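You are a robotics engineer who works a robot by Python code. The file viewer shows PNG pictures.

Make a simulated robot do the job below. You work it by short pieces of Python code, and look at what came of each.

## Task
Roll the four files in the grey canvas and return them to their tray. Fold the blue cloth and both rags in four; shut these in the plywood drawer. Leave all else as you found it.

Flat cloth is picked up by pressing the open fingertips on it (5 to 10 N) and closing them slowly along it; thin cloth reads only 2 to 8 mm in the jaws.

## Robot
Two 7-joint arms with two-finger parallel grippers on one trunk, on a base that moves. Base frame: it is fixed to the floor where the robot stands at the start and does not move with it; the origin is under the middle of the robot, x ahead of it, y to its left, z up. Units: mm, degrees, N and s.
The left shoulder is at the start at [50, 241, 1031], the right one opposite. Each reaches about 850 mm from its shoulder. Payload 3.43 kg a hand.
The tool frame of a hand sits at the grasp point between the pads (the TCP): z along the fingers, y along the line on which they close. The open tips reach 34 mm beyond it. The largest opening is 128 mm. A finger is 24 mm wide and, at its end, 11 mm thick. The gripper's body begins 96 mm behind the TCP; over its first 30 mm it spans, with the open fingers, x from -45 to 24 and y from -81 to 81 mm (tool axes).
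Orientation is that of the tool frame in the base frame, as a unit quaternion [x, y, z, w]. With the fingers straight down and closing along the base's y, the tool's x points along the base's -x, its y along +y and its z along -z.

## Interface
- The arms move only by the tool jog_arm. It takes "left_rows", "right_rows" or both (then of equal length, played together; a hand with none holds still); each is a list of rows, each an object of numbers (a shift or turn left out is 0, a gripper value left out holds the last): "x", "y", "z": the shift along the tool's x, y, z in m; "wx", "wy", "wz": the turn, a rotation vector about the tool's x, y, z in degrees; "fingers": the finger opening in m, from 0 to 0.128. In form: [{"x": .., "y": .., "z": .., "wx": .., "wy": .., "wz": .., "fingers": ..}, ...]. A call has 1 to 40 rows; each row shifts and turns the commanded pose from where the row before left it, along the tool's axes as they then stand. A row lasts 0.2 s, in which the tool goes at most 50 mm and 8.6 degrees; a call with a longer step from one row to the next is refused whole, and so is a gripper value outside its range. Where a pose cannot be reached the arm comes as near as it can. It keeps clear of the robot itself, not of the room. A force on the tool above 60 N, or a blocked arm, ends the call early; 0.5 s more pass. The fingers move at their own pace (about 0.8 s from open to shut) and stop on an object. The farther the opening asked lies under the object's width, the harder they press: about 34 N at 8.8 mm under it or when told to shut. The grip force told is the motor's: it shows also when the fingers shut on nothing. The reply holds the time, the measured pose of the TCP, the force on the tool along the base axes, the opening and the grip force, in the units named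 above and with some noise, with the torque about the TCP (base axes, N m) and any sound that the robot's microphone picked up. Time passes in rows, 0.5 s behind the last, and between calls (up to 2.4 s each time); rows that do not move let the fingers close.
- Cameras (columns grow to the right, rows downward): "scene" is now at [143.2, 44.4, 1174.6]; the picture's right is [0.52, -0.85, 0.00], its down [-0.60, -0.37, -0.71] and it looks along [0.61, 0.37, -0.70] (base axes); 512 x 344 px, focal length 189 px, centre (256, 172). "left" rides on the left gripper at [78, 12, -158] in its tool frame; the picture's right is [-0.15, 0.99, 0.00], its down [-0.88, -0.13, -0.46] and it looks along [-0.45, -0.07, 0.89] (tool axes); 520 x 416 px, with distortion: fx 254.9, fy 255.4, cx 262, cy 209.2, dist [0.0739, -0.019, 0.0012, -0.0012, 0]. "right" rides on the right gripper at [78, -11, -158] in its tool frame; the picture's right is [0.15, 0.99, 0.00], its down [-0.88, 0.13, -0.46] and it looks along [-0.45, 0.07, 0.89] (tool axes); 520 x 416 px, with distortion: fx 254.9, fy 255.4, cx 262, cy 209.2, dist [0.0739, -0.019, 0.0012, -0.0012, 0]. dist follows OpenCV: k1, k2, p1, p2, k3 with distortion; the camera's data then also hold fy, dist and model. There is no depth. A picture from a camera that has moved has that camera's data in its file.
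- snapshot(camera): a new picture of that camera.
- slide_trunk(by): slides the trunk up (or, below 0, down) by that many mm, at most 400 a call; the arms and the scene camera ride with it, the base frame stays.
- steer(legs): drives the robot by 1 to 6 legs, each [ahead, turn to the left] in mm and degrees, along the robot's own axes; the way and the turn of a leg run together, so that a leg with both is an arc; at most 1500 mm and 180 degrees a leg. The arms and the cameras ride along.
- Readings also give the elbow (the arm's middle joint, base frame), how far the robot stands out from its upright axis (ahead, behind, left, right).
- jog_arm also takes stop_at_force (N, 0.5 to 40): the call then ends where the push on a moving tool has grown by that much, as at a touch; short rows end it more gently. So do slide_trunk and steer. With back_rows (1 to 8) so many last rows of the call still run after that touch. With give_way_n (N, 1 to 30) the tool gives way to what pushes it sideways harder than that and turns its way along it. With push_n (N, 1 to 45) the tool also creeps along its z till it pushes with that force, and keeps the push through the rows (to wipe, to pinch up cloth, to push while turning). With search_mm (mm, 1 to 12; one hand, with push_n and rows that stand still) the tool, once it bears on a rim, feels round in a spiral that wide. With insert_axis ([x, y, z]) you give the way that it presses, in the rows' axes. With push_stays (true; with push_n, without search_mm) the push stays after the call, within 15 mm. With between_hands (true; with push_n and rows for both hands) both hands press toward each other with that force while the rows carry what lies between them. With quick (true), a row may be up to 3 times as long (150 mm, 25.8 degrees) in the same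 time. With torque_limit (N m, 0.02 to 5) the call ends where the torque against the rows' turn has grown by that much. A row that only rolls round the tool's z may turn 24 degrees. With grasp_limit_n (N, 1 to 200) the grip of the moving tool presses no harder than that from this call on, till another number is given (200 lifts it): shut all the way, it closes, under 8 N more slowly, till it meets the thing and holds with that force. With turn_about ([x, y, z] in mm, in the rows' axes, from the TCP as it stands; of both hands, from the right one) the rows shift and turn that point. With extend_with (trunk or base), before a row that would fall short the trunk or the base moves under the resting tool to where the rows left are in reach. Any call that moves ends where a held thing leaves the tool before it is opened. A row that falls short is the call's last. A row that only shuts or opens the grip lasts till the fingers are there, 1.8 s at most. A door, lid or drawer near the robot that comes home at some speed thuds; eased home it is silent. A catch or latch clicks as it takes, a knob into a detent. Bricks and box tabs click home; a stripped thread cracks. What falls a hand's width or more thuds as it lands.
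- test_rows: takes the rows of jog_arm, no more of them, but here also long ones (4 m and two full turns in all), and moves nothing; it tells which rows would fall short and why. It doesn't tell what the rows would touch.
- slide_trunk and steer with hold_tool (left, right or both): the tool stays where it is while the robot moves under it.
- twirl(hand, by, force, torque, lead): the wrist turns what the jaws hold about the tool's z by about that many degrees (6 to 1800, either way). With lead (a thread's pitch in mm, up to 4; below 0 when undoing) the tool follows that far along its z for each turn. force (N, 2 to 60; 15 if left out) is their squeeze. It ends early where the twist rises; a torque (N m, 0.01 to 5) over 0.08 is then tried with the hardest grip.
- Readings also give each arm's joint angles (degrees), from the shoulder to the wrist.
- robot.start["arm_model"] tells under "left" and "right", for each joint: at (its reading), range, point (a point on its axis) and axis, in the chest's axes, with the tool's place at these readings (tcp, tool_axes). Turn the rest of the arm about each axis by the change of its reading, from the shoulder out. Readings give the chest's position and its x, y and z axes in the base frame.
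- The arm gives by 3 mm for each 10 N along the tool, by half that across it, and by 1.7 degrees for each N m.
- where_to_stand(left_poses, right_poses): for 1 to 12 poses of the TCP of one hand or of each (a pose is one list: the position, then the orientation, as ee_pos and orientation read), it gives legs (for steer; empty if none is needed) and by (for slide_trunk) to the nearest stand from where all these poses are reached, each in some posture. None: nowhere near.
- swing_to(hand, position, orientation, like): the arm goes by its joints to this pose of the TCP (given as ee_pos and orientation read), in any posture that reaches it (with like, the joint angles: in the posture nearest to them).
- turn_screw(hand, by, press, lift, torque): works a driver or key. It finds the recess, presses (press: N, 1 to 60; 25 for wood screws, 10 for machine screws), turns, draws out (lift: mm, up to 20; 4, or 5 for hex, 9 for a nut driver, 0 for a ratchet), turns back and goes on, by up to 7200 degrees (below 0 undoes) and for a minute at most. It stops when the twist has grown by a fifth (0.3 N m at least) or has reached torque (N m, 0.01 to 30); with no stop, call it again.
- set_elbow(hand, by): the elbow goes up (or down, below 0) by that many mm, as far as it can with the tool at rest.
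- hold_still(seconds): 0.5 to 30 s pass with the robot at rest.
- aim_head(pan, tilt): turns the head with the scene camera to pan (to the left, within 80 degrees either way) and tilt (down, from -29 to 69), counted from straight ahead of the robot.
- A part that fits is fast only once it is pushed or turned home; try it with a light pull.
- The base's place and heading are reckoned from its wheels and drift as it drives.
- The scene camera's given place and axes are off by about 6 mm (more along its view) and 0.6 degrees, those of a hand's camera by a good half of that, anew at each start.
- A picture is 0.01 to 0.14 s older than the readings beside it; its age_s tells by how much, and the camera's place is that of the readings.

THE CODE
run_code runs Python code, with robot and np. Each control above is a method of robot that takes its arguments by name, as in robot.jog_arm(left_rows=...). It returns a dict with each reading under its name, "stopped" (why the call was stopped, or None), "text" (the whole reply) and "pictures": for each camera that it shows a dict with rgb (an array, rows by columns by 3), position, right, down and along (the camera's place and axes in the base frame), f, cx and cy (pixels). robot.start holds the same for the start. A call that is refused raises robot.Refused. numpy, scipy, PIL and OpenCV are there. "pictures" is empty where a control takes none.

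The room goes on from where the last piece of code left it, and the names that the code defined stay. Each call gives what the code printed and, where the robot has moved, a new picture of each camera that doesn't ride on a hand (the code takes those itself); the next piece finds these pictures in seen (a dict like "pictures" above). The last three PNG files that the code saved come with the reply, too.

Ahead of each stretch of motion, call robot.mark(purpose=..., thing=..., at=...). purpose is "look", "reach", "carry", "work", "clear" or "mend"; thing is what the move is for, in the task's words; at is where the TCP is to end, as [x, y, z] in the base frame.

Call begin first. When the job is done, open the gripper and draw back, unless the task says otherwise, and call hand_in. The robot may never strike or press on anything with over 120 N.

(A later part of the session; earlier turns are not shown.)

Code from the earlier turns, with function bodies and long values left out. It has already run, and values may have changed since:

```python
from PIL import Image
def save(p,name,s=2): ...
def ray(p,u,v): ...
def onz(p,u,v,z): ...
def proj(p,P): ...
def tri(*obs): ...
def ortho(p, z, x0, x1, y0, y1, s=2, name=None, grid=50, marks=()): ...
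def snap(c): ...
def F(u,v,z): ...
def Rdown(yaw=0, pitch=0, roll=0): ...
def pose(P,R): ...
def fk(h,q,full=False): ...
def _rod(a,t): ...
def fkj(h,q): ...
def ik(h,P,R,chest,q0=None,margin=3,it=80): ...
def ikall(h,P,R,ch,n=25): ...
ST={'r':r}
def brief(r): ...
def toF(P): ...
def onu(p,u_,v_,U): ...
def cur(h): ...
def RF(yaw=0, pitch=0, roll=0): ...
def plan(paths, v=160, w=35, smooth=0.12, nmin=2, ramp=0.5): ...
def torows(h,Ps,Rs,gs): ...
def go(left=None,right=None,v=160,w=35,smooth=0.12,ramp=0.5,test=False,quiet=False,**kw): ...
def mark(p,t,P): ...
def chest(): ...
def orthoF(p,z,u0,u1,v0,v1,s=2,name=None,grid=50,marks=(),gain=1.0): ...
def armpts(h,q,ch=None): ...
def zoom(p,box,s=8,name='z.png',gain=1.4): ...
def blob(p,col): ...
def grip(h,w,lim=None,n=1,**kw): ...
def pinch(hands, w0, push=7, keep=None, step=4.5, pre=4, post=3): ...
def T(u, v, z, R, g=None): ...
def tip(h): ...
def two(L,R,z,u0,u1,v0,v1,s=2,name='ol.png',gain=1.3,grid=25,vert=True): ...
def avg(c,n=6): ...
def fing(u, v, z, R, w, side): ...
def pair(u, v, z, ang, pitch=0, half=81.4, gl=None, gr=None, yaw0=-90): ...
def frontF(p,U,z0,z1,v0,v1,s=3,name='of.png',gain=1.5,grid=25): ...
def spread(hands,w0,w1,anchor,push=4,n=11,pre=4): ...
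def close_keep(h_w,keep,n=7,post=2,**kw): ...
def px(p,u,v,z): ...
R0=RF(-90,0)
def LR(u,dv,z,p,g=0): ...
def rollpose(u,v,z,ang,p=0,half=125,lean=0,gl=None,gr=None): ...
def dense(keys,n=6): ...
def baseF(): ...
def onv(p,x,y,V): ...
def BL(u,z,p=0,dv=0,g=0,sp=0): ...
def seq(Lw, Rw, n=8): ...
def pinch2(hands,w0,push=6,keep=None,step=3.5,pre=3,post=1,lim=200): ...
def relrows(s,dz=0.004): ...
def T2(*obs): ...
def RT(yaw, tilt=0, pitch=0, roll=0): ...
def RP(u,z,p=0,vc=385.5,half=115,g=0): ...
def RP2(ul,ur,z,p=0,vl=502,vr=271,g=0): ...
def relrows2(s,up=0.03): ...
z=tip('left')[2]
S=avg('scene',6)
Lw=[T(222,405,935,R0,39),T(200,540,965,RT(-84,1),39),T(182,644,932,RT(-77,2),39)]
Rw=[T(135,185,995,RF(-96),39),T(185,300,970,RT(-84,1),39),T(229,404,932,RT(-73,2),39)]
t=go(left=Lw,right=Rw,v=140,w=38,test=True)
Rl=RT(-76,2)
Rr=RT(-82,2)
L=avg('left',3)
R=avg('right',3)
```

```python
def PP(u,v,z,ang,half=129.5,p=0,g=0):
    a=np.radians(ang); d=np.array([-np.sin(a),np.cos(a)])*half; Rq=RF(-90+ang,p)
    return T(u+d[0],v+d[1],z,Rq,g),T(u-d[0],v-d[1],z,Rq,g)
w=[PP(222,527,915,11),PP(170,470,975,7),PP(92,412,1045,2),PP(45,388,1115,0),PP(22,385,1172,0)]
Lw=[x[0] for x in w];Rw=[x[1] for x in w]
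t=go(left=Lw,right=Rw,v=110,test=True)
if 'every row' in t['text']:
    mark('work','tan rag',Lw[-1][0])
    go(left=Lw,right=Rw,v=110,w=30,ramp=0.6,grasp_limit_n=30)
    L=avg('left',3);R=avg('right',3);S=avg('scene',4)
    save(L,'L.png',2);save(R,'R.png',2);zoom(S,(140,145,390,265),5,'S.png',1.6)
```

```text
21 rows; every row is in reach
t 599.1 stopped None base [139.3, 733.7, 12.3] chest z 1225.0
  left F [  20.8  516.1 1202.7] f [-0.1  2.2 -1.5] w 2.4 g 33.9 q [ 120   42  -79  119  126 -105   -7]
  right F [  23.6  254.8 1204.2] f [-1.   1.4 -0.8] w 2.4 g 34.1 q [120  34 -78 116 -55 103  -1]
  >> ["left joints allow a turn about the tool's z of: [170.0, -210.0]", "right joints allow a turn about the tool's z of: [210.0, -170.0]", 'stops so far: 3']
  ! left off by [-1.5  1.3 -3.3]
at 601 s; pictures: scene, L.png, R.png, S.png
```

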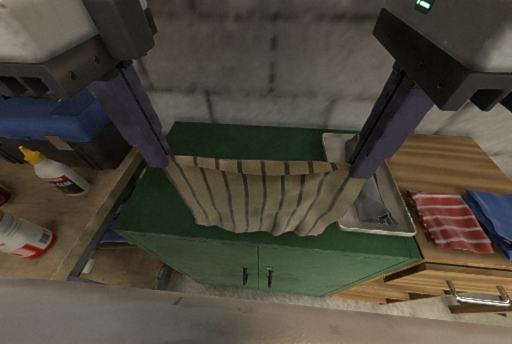

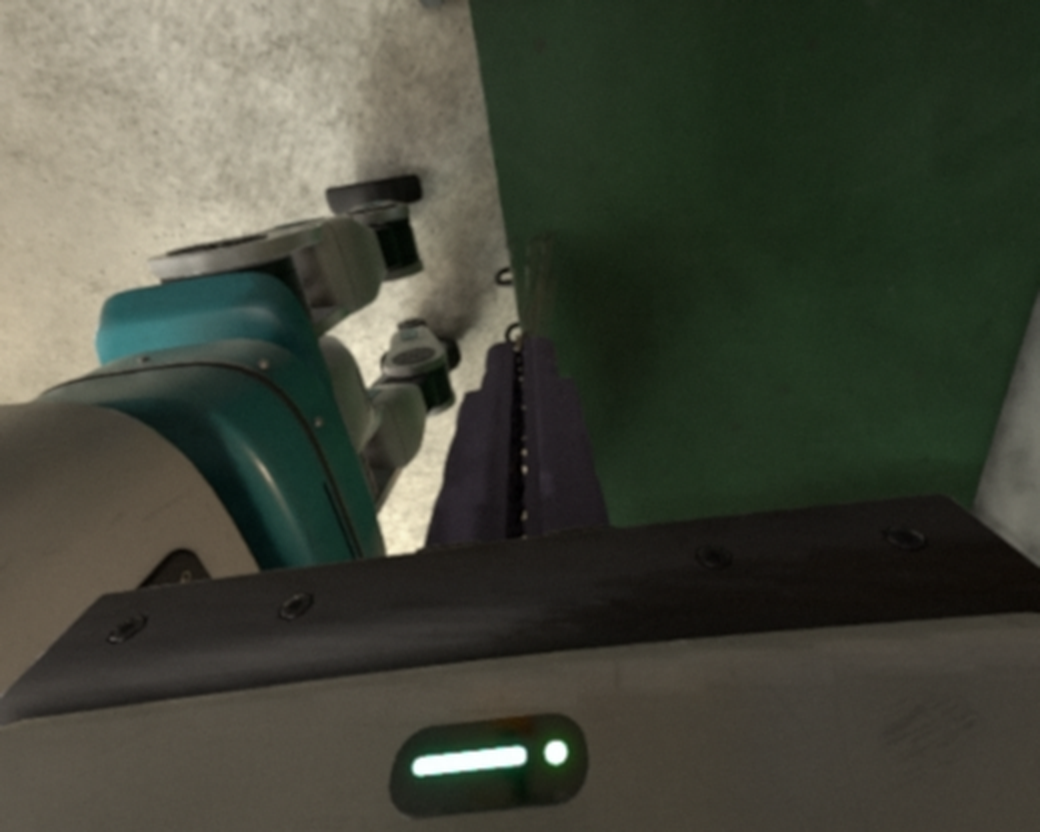

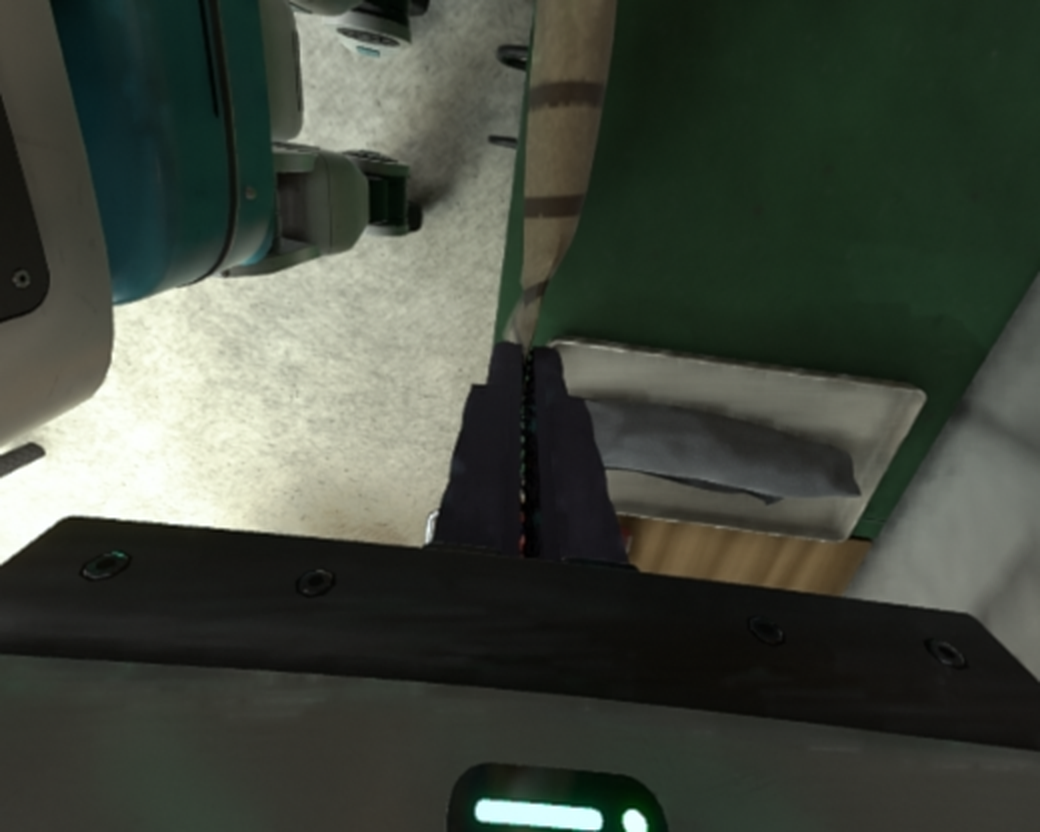

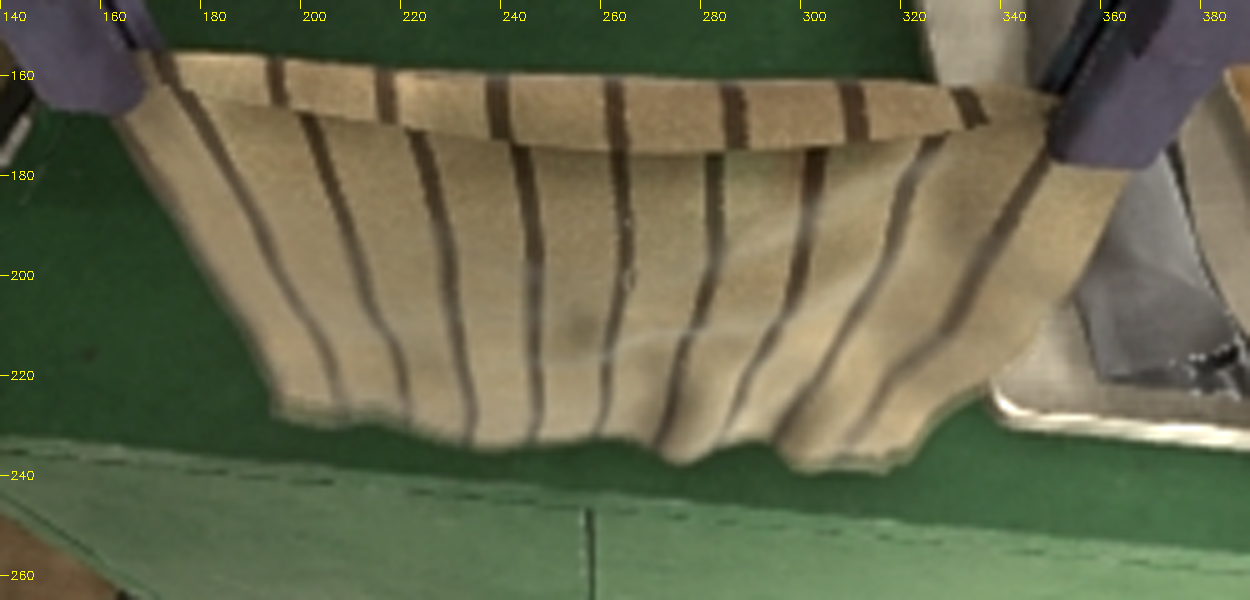

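```python
import inspect
S=snap('scene'); save(S,'s.png',2)
print(tip('left'),tip('right'))
```

```text
[  20.6  516.2 1168.7] [  23.5  254.7 1170.2]
at 601 s; pictures: s.png
```

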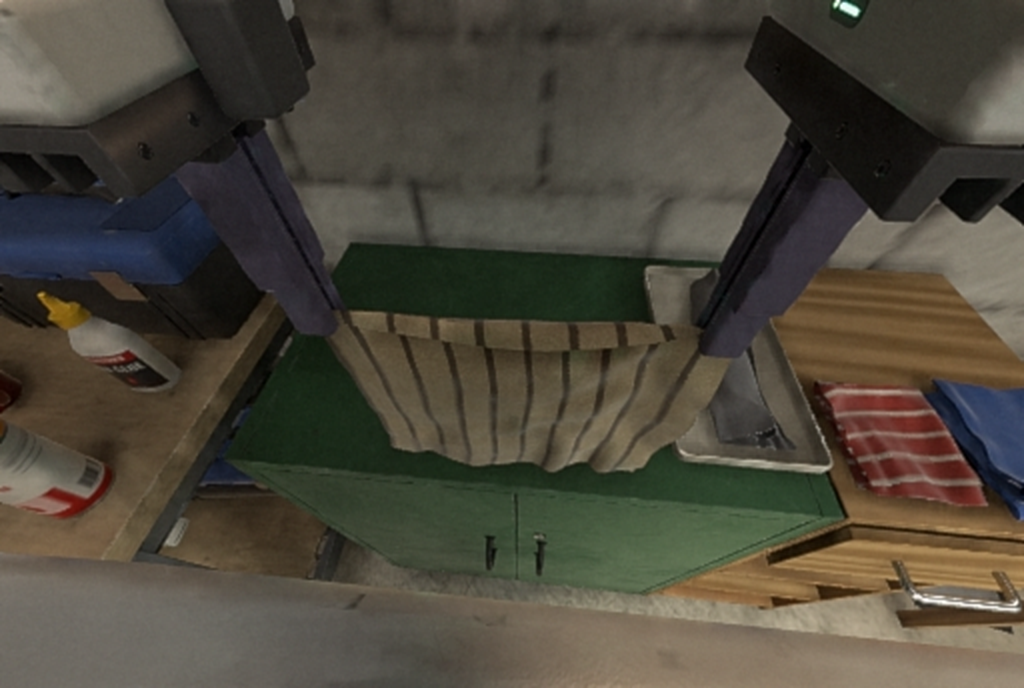

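```python
vc=385.5
pts=[(5,1164),(-22,1152),(-20,1118),(30,1075),(110,1030),(200,1000),(262,987)]
W=[PP(u,vc,z,0) for u,z in pts]
Lw=[w[0] for w in W]; Rw=[w[1] for w in W]
print(seq(Lw,Rw,4))
mark('work','tan rag: lay it out for the first fold',F(262,vc,1021))
r=go(Lw,Rw,v=130)
S=avg('scene',4); L=avg('left',3); R=avg('right',3)
save(S,'s.png',2)
orthoF(S,901,-40,400,180,620,s=2,name='os.png',grid=25,gain=1.3)
two(L,R,901,-40,330,190,590,s=2,name='ol.png',vert=False)
print(tip('left'),tip('right'))
```

```text
every row is in reach
t 605.2 stopped None base [139.3, 733.7, 12.3] chest z 1224.8
  left F [ 263.4  515.2 1021. ] f [-0.1  0.2 -2.3] w 2.4 g 33.6 q [ 97  27 -95  77  96 -89 -41]
  right F [ 262.1  256.3 1020.4] f [0.2 0.3 2.8] w 2.4 g 34.1 q [ 96  21 -94  74 -84  90 -37]
  >> ["left joints allow a turn about the tool's z of: [130.0, -210.0]", "right joints allow a turn about the tool's z of: [210.0, -130.0]", 'stops so far: 3']
[263.6 515.  987. ] [262.  256.4 986.4]
at 605 s; pictures: scene, s.png, os.png, ol.png
```

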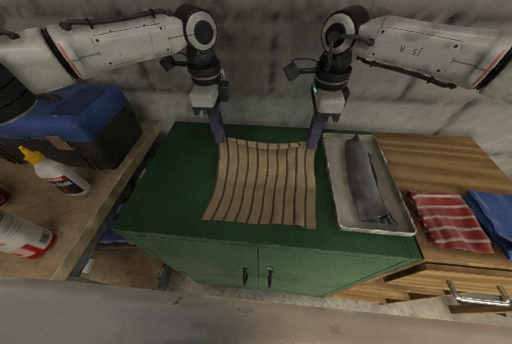

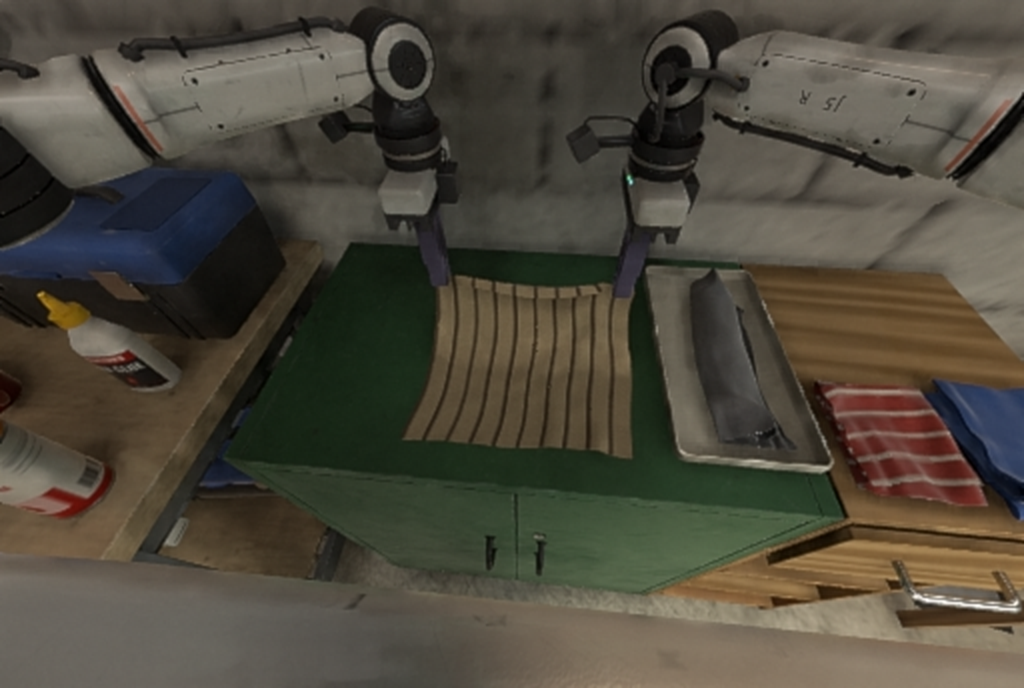

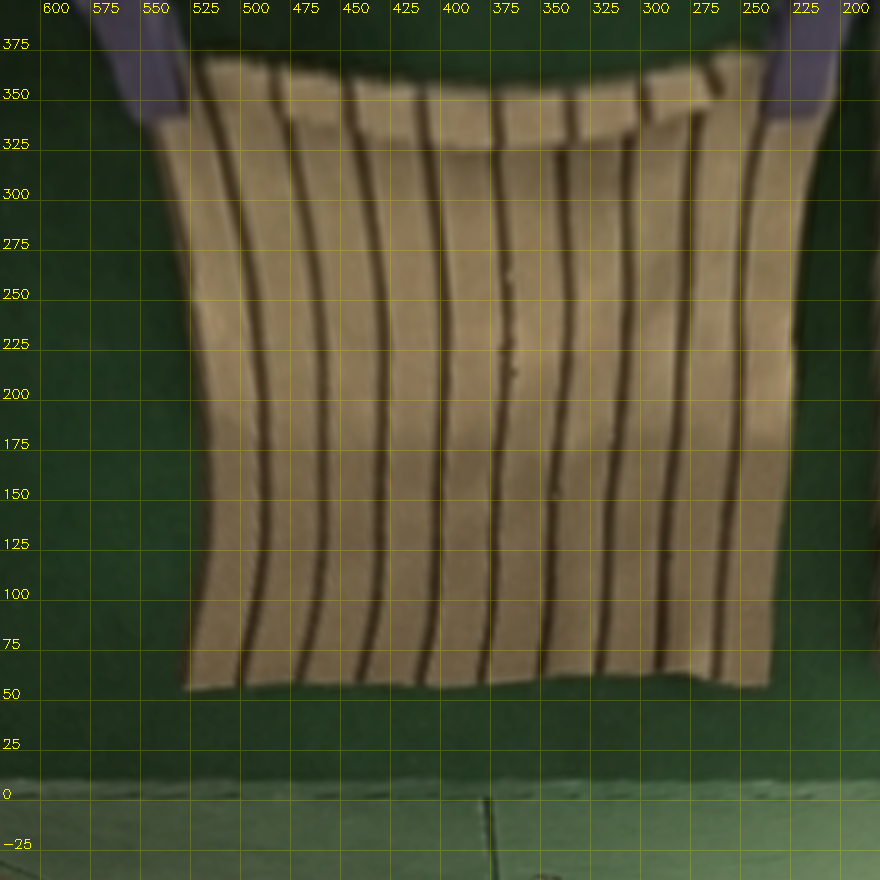

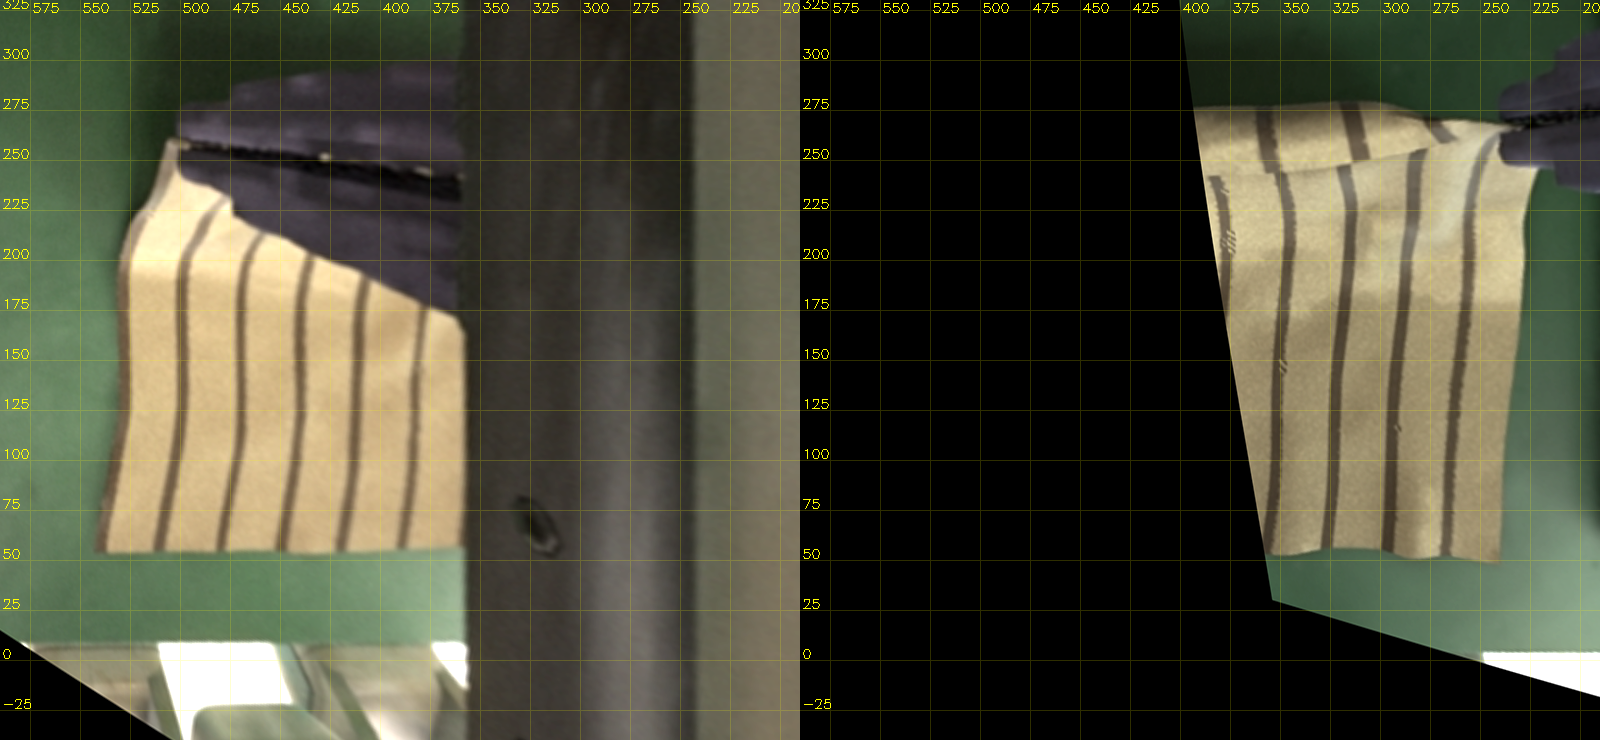

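```python
pts=[(208,1008,387,0,0),(162,987,389,-0.4,-4),(126,958,391,-0.8,-10),(103,926,391.5,-1,-14),(96,915,391.5,-1,-14)]
W=[PP(u,v,z,a,p=p) for u,z,v,a,p in pts]
Lw=[w[0] for w in W]; Rw=[w[1] for w in W]
print(seq(Lw,Rw,4))
print([toF(x[0]+x[1].apply([0,0,34])) for x in W[-1]])
mark('work','tan rag: first fold',F(104,391.5,948))
r=go(Lw,Rw,v=110)
S=avg('scene',4); L=avg('left',3); R=avg('right',3)
orthoF(S,903,-20,300,180,620,s=2,name='os.png',grid=25,gain=1.3)
two(L,R,903,-20,280,190,590,s=2,name='ol.png',vert=False)
print(tip('left'),tip('right'))
```

```text
every row is in reach
[array([ 98.3, 521. , 915. ]), array([ 93.7, 262. , 915. ])]
t 608.0 stopped None base [139.3, 733.7, 12.3] chest z 1223.6
  left F [106.3 520.9 948.4] f [-1.8 -0.7  0.7] w 2.4 g 33.8 q [ 91  38 -99 104 101 -87 -27]
  right F [102.2 261.9 947.6] f [0.7 2.6 2.3] w 2.4 g 34.1 q [ 90  30 -99 102 -78  86 -18]
  >> ["left joints allow a turn about the tool's z of: [140.0, -200.0]", "right joints allow a turn about the tool's z of: [210.0, -150.0]", 'stops so far: 3']
[ 98.1 521.  915.4] [ 94.  261.9 914.6]
at 608 s; pictures: scene, os.png, ol.png
```

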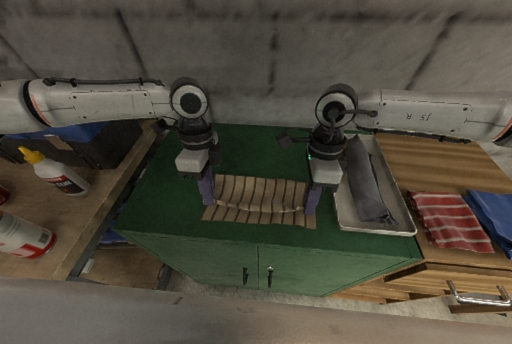

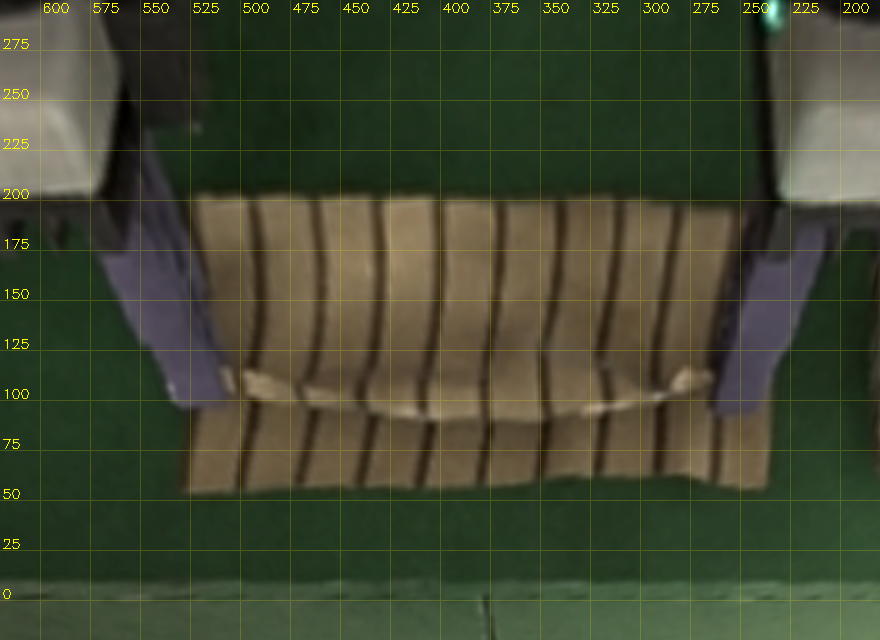

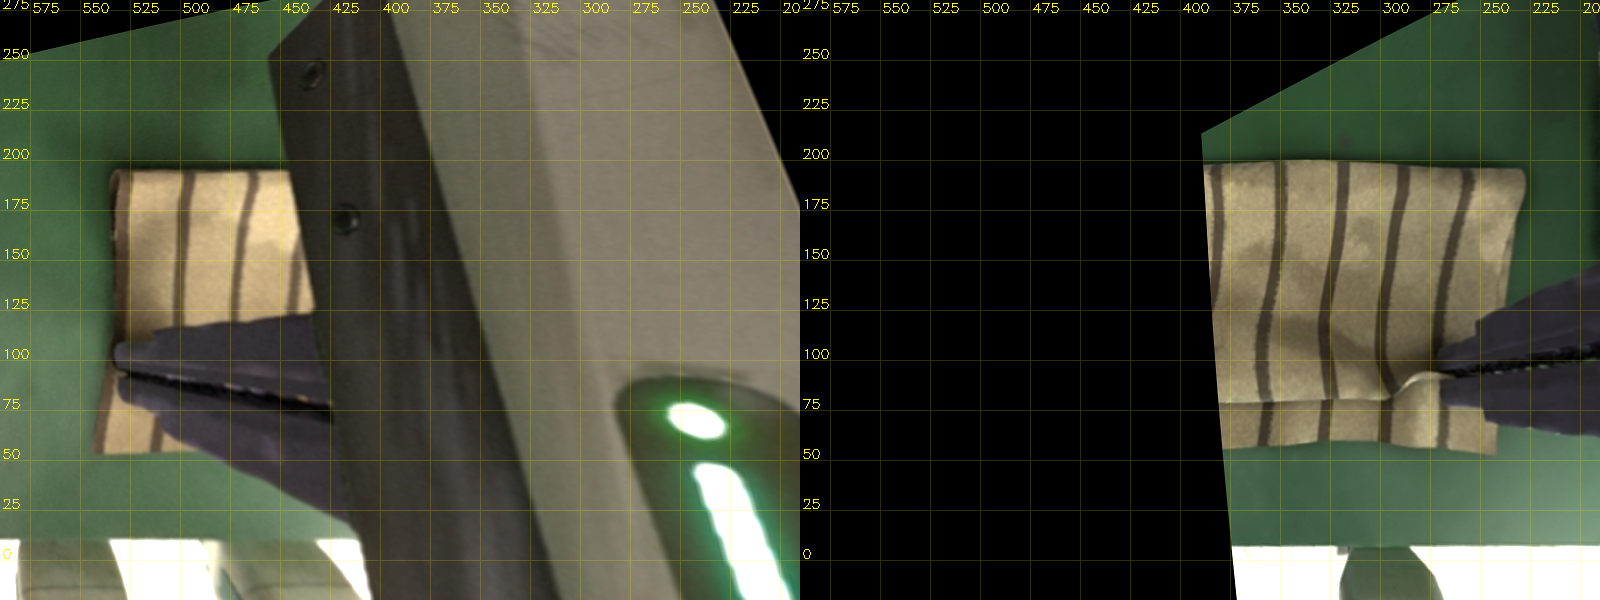

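```python
R=avg('right',6); L=avg('left',6); S=avg('scene',8)
save(R,'r.png',2); save(L,'l.png',2)
zoom(S,(190,165,330,240),8,'z.png',1.6)
```

```text
at 608 s; pictures: r.png, l.png, z.png
```

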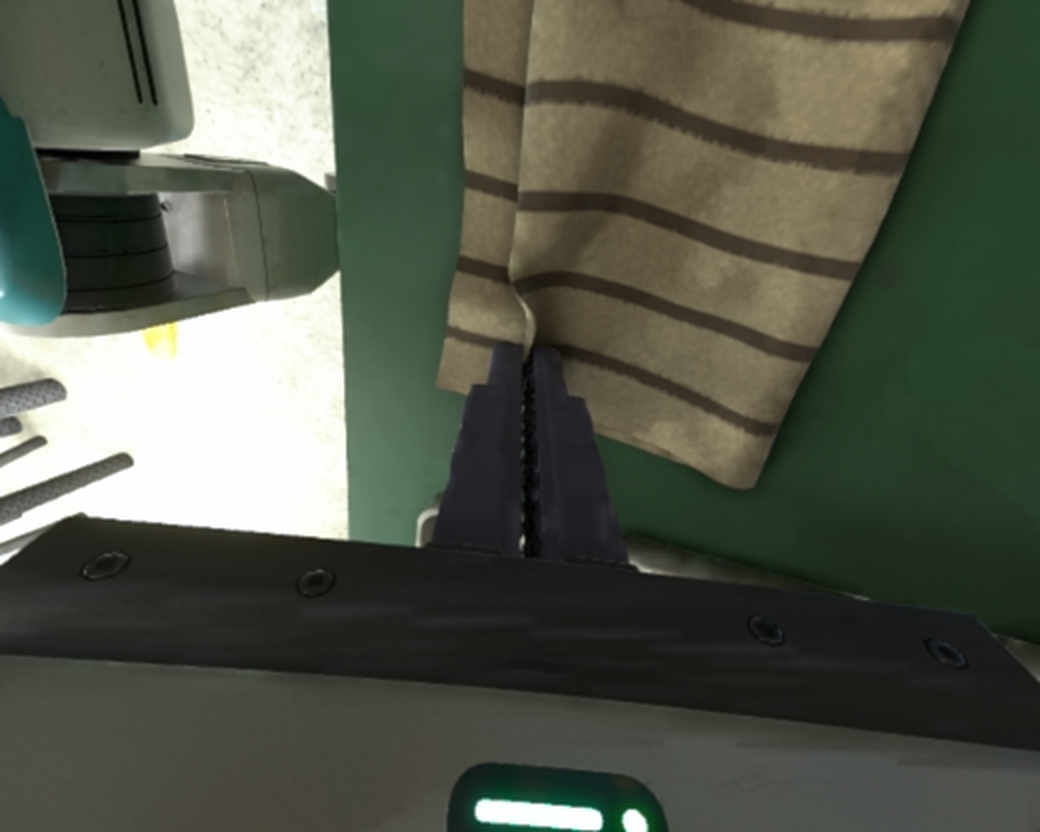

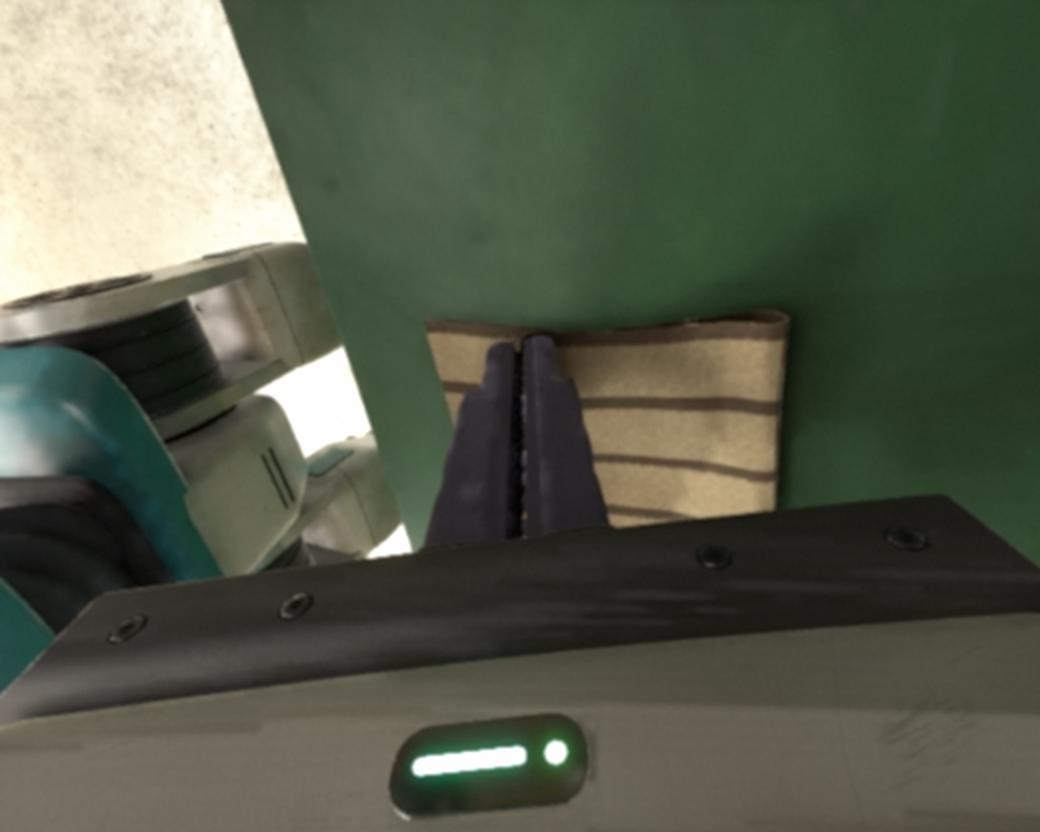

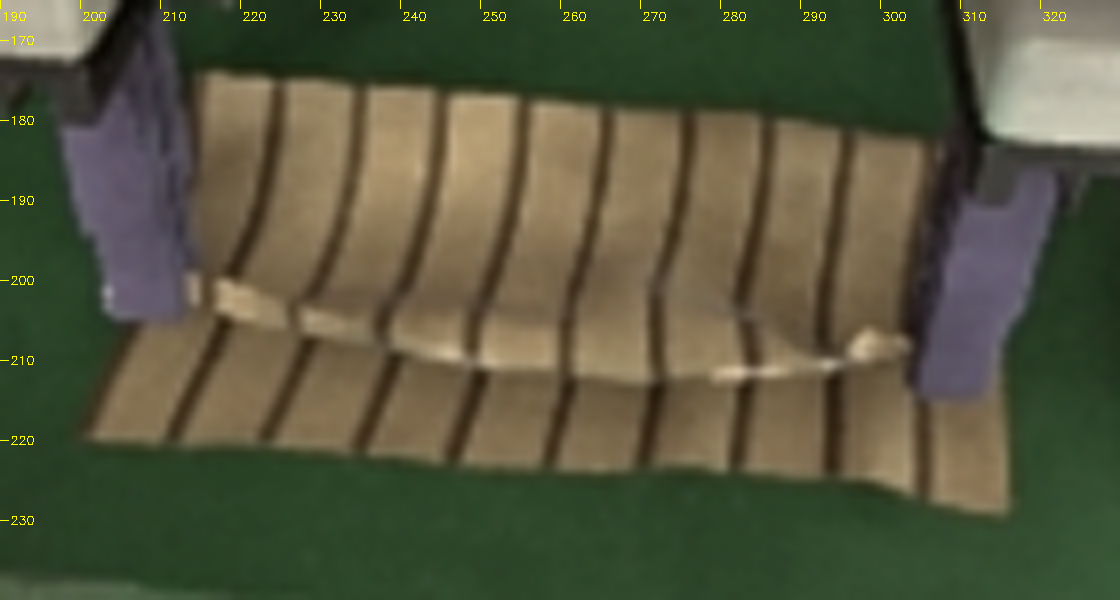

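```python
pts=[(92,932,-14),(82,937,-16),(84,925,-16),(94,914,-16)]
W=[PP(u,391.5,z,-1,p=p) for u,z,p in pts]
Lw=[w[0] for w in W]; Rw=[w[1] for w in W]
mark('work','tan rag: lay the hem of the first fold',F(103,391.5,947))
r=go(Lw,Rw,v=45,smooth=0.06,ramp=0.3)
R=avg('right',4); L=avg('left',4); S=avg('scene',8)
save(R,'r.png',2)
two(L,R,903,-20,280,190,590,s=2,name='ol.png',vert=False)
zoom(S,(190,165,330,240),8,'z.png',1.6)
```

```text
t 610.0 stopped None base [139.3, 733.7, 12.3] chest z 1223.6
  left F [105.6 521.3 946.6] f [-1.6 -1.1  0.9] w 2.4 g 33.3 q [ 90  38 -99 102 102 -89 -28]
  right F [100.4 261.8 946.8] f [-1.6 -0.6  1.9] w 2.4 g 34.2 q [ 90  29 -98 100 -77  87 -19]
  >> ["left joints allow a turn about the tool's z of: [140.0, -220.0]", "right joints allow a turn about the tool's z of: [210.0, -150.0]", 'stops so far: 3']
at 610 s; pictures: scene, r.png, ol.png, z.png
```

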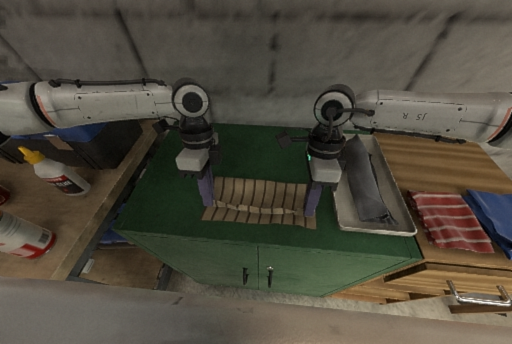

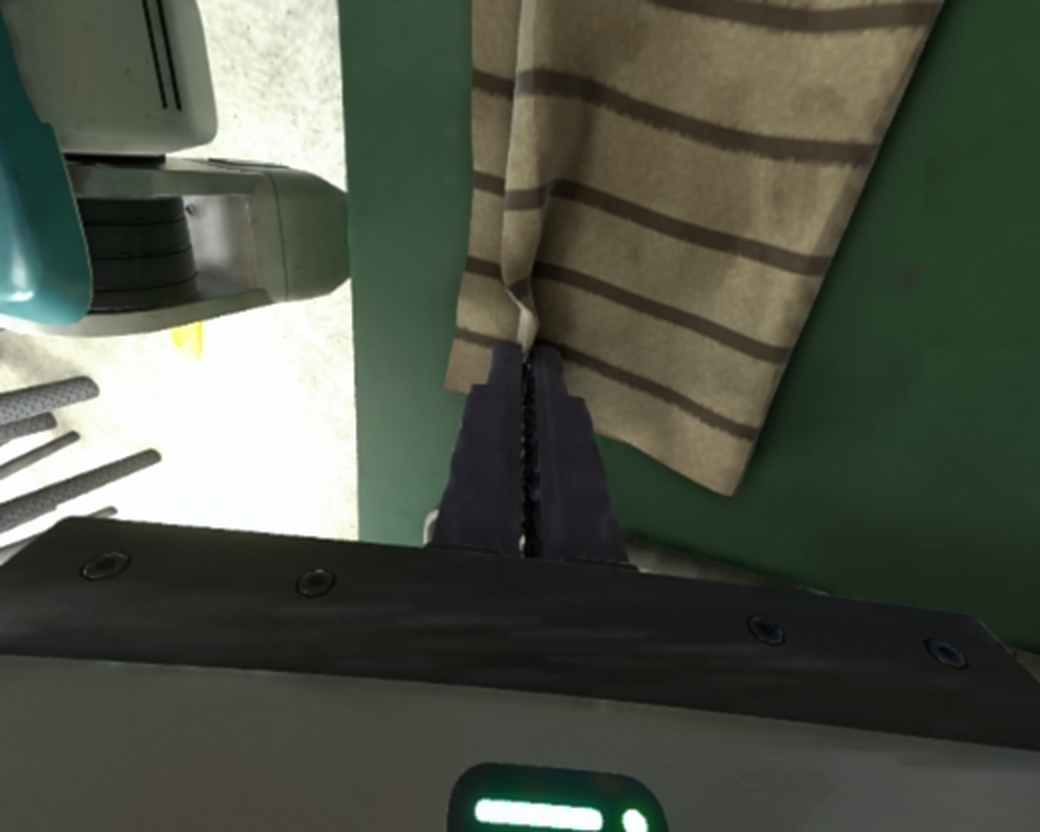

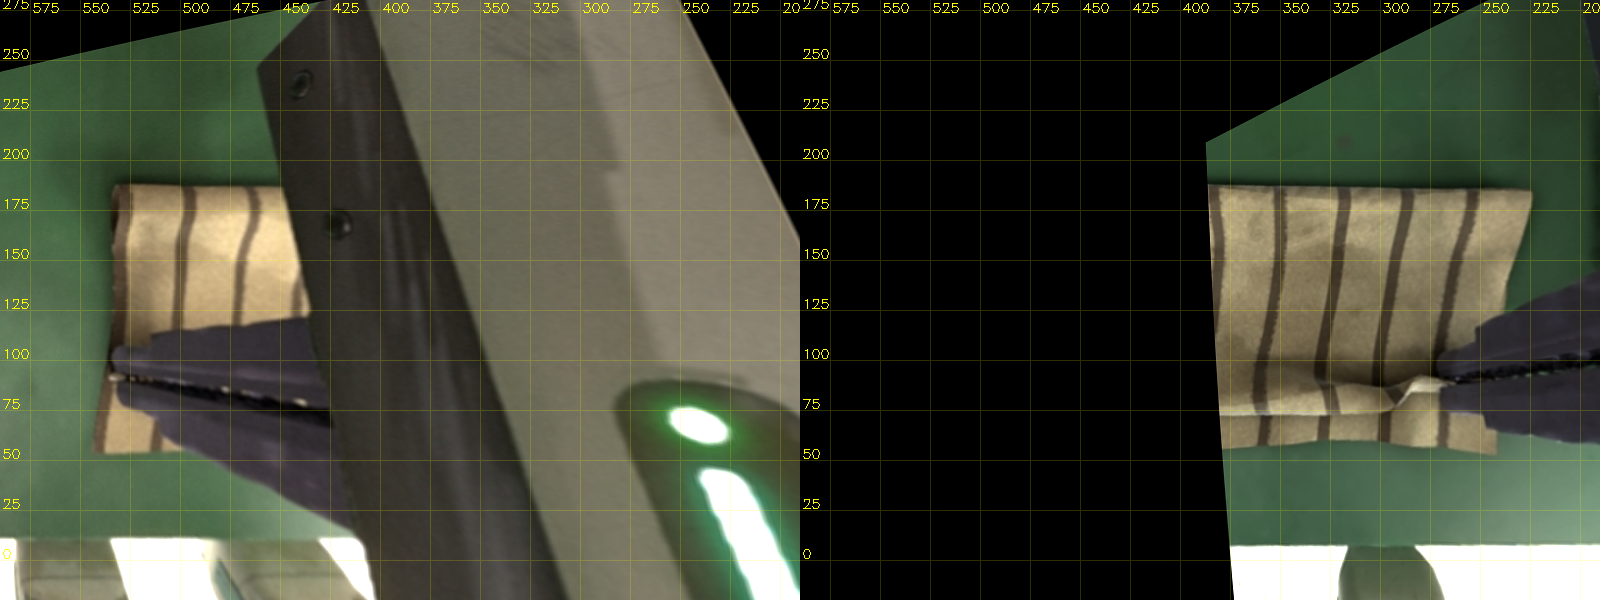

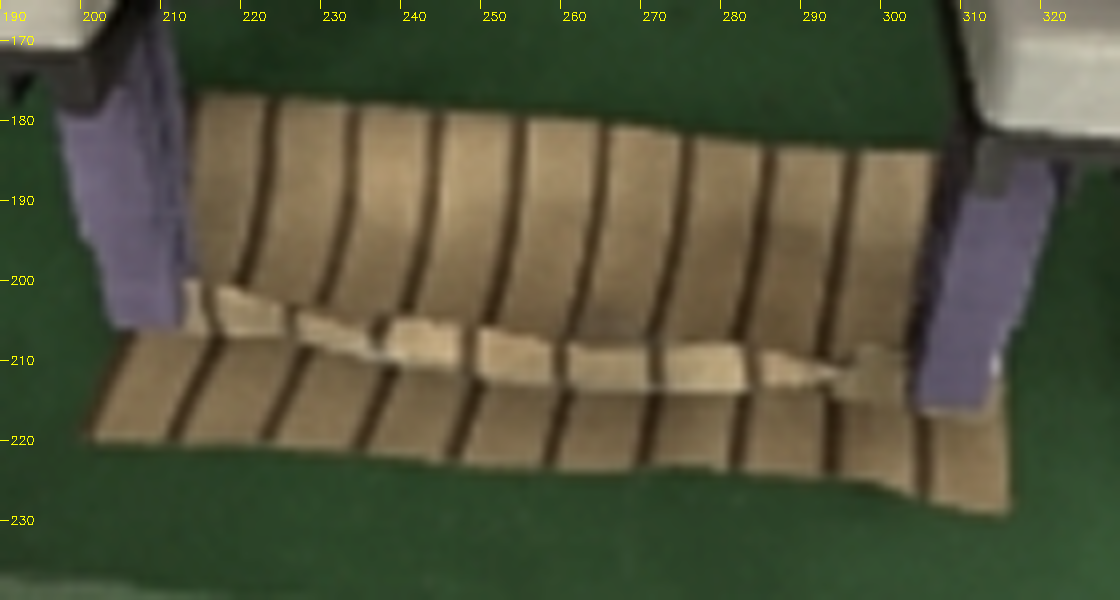

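```python
mark('clear','tan rag',F(115,391,1000))
rows=[{'y':-0.001,'z':0.001,'fingers':0.012},{'y':-0.002,'fingers':0.022},{'y':-0.002,'fingers':0.032},{'z':-0.003,'fingers':0.036},{'z':-0.008},{'z':-0.015},{'z':-0.018},{'z':-0.012},{'z':-0.005}]
r=robot.jog_arm(left_rows=rows,right_rows=rows,grasp_limit_n=200); brief(r)
R=avg('right',4); L=avg('left',4); S=avg('scene',8)
save(R,'r.png',2)
two(L,R,903,-20,280,190,590,s=2,name='ol.png',vert=False)
orthoF(S,903,0,240,200,580,s=3,name='os.png',grid=25,gain=1.5)
print(tip('left'),tip('right'))
```

```text
t 612.1 stopped None base [139.3, 733.7, 12.3] chest z 1221.8
  left F [ 117.4  521.3 1005.9] f [-1.9 -0.2 -0.1] w 35.7 g 0.1 q [ 96  37 -96 100 108 -94 -29]
  right F [ 112.6  262.1 1006.5] f [ 0.1 -0.1  1.5] w 35.3 g 0.1 q [ 95  29 -94  98 -71  93 -20]
  >> ["left joints allow a turn about the tool's z of: [140.0, -220.0]", "right joints allow a turn about the tool's z of: [220.0, -150.0]", 'stops so far: 3']
[108.  521.3 973.2] [103.3 262.1 973.8]
at 612 s; pictures: scene, r.png, ol.png, os.png
```

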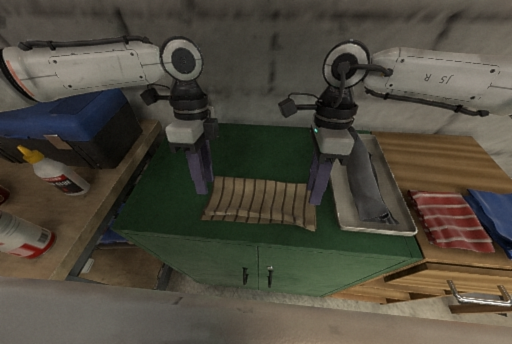

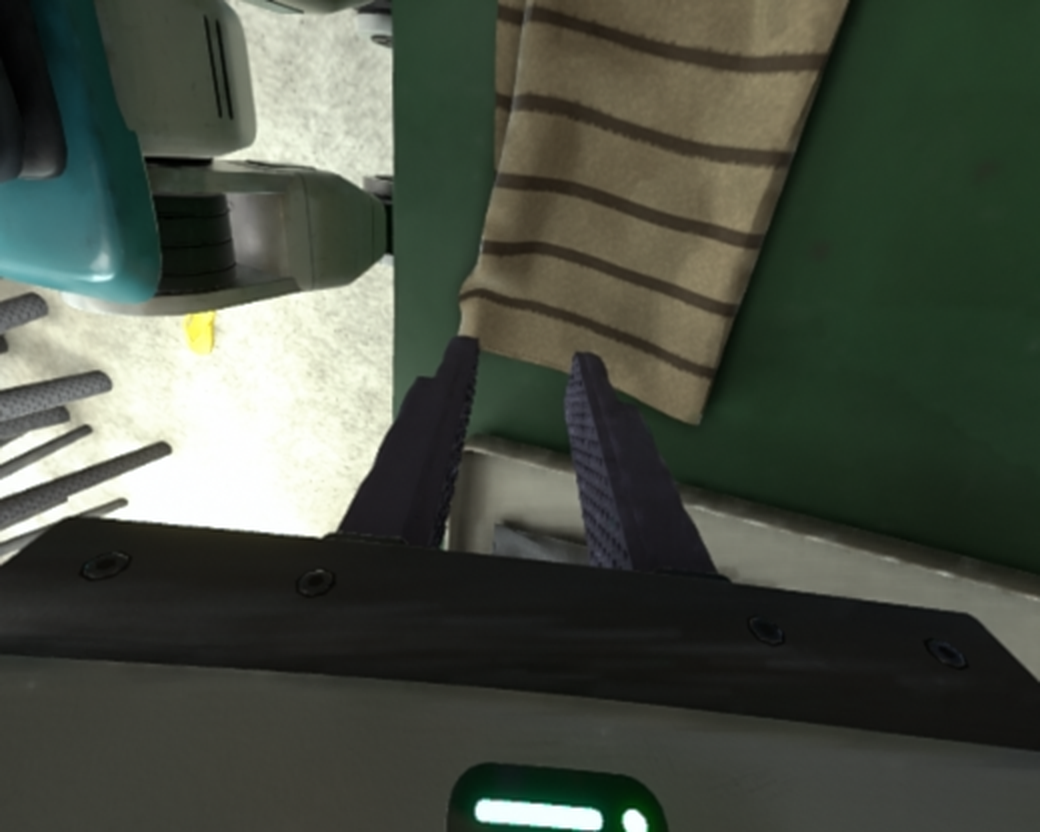

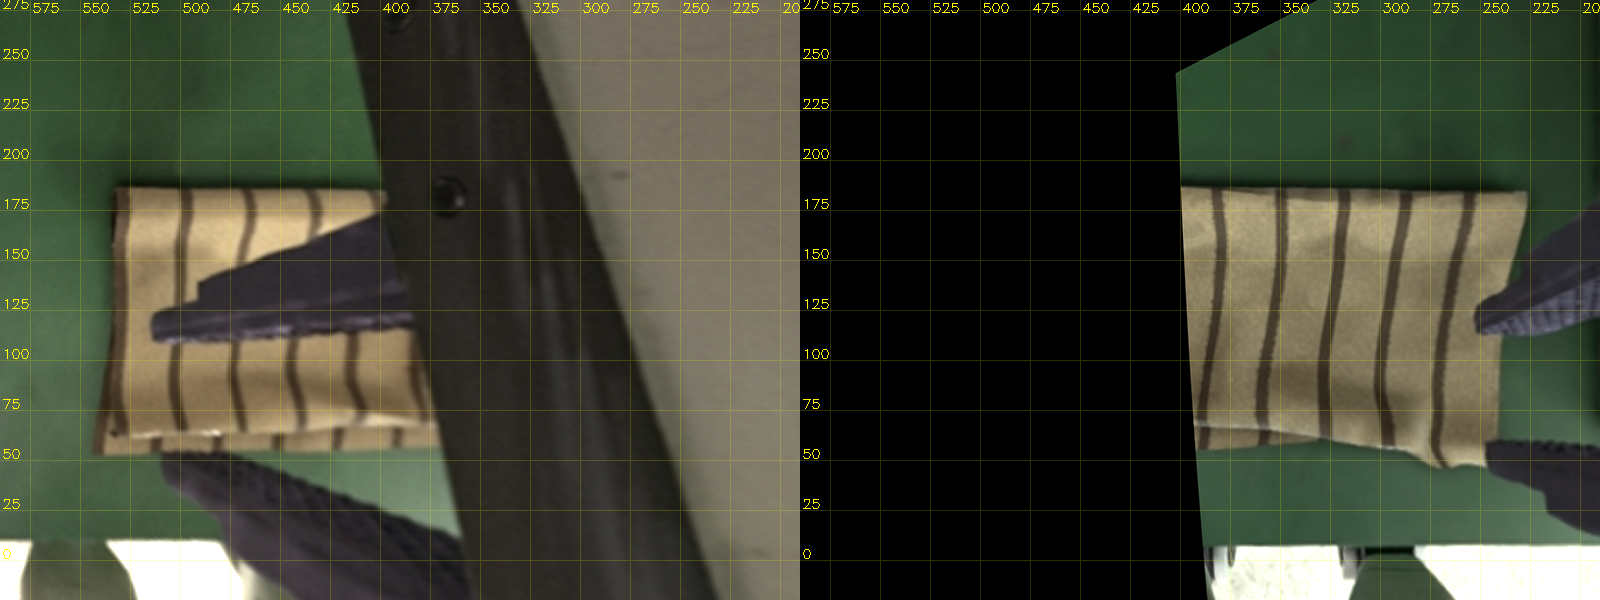

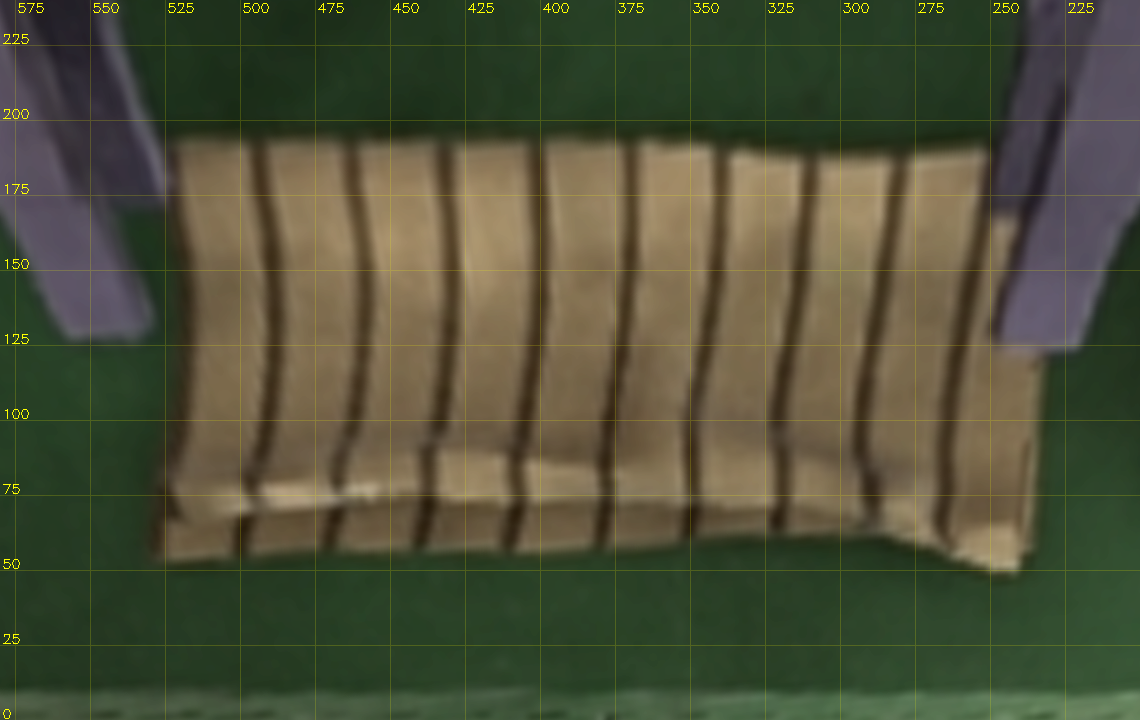

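```python
Lw=[T(72,420,985,RF(-45,0),42),T(78,290,955,RF(-3,13),46),T(80,262,935,RT(0,2.5,13),46)]
Rw=[T(150,256,975,RF(-140,-8),40),T(168,250,950,RF(-178,-4),42),T(168,248,935,RT(-180,-2,-4),42)]
print(seq(Lw,Rw,6))
mark('reach','tan rag: right end for the second fold',F(73,262,968))
r=go(Lw,Rw,v=170,w=40)
R=avg('right',5); L=avg('left',5); S=avg('scene',4)
save(L,'l.png',2)
two(L,R,902,20,220,190,330,s=5,name='ol.png',vert=False,grid=10)
print(tip('left'),tip('right'))
```

```text
every row is in reach
t 615.8 stopped None base [139.3, 733.7, 12.3] chest z 1225.1
  left F [ 71.8 260.2 967.7] f [-1.3  0.6 -0.7] w 45.5 g 0.1 q [ 100   -9 -103   97   87  -80  106]
  right F [170.1 246.2 968.3] f [0.  1.7 2.5] w 42.3 g 0.1 q [  97   31 -103   97  -80   80   65]
  >> ["left joints allow a turn about the tool's z of: [270.0, -80.0]", "right joints allow a turn about the tool's z of: [110.0, -230.0]", 'stops so far: 3']
[ 79.2 261.7 934.6] [167.7 247.5 934.4]
at 616 s; pictures: scene, l.png, ol.png
```

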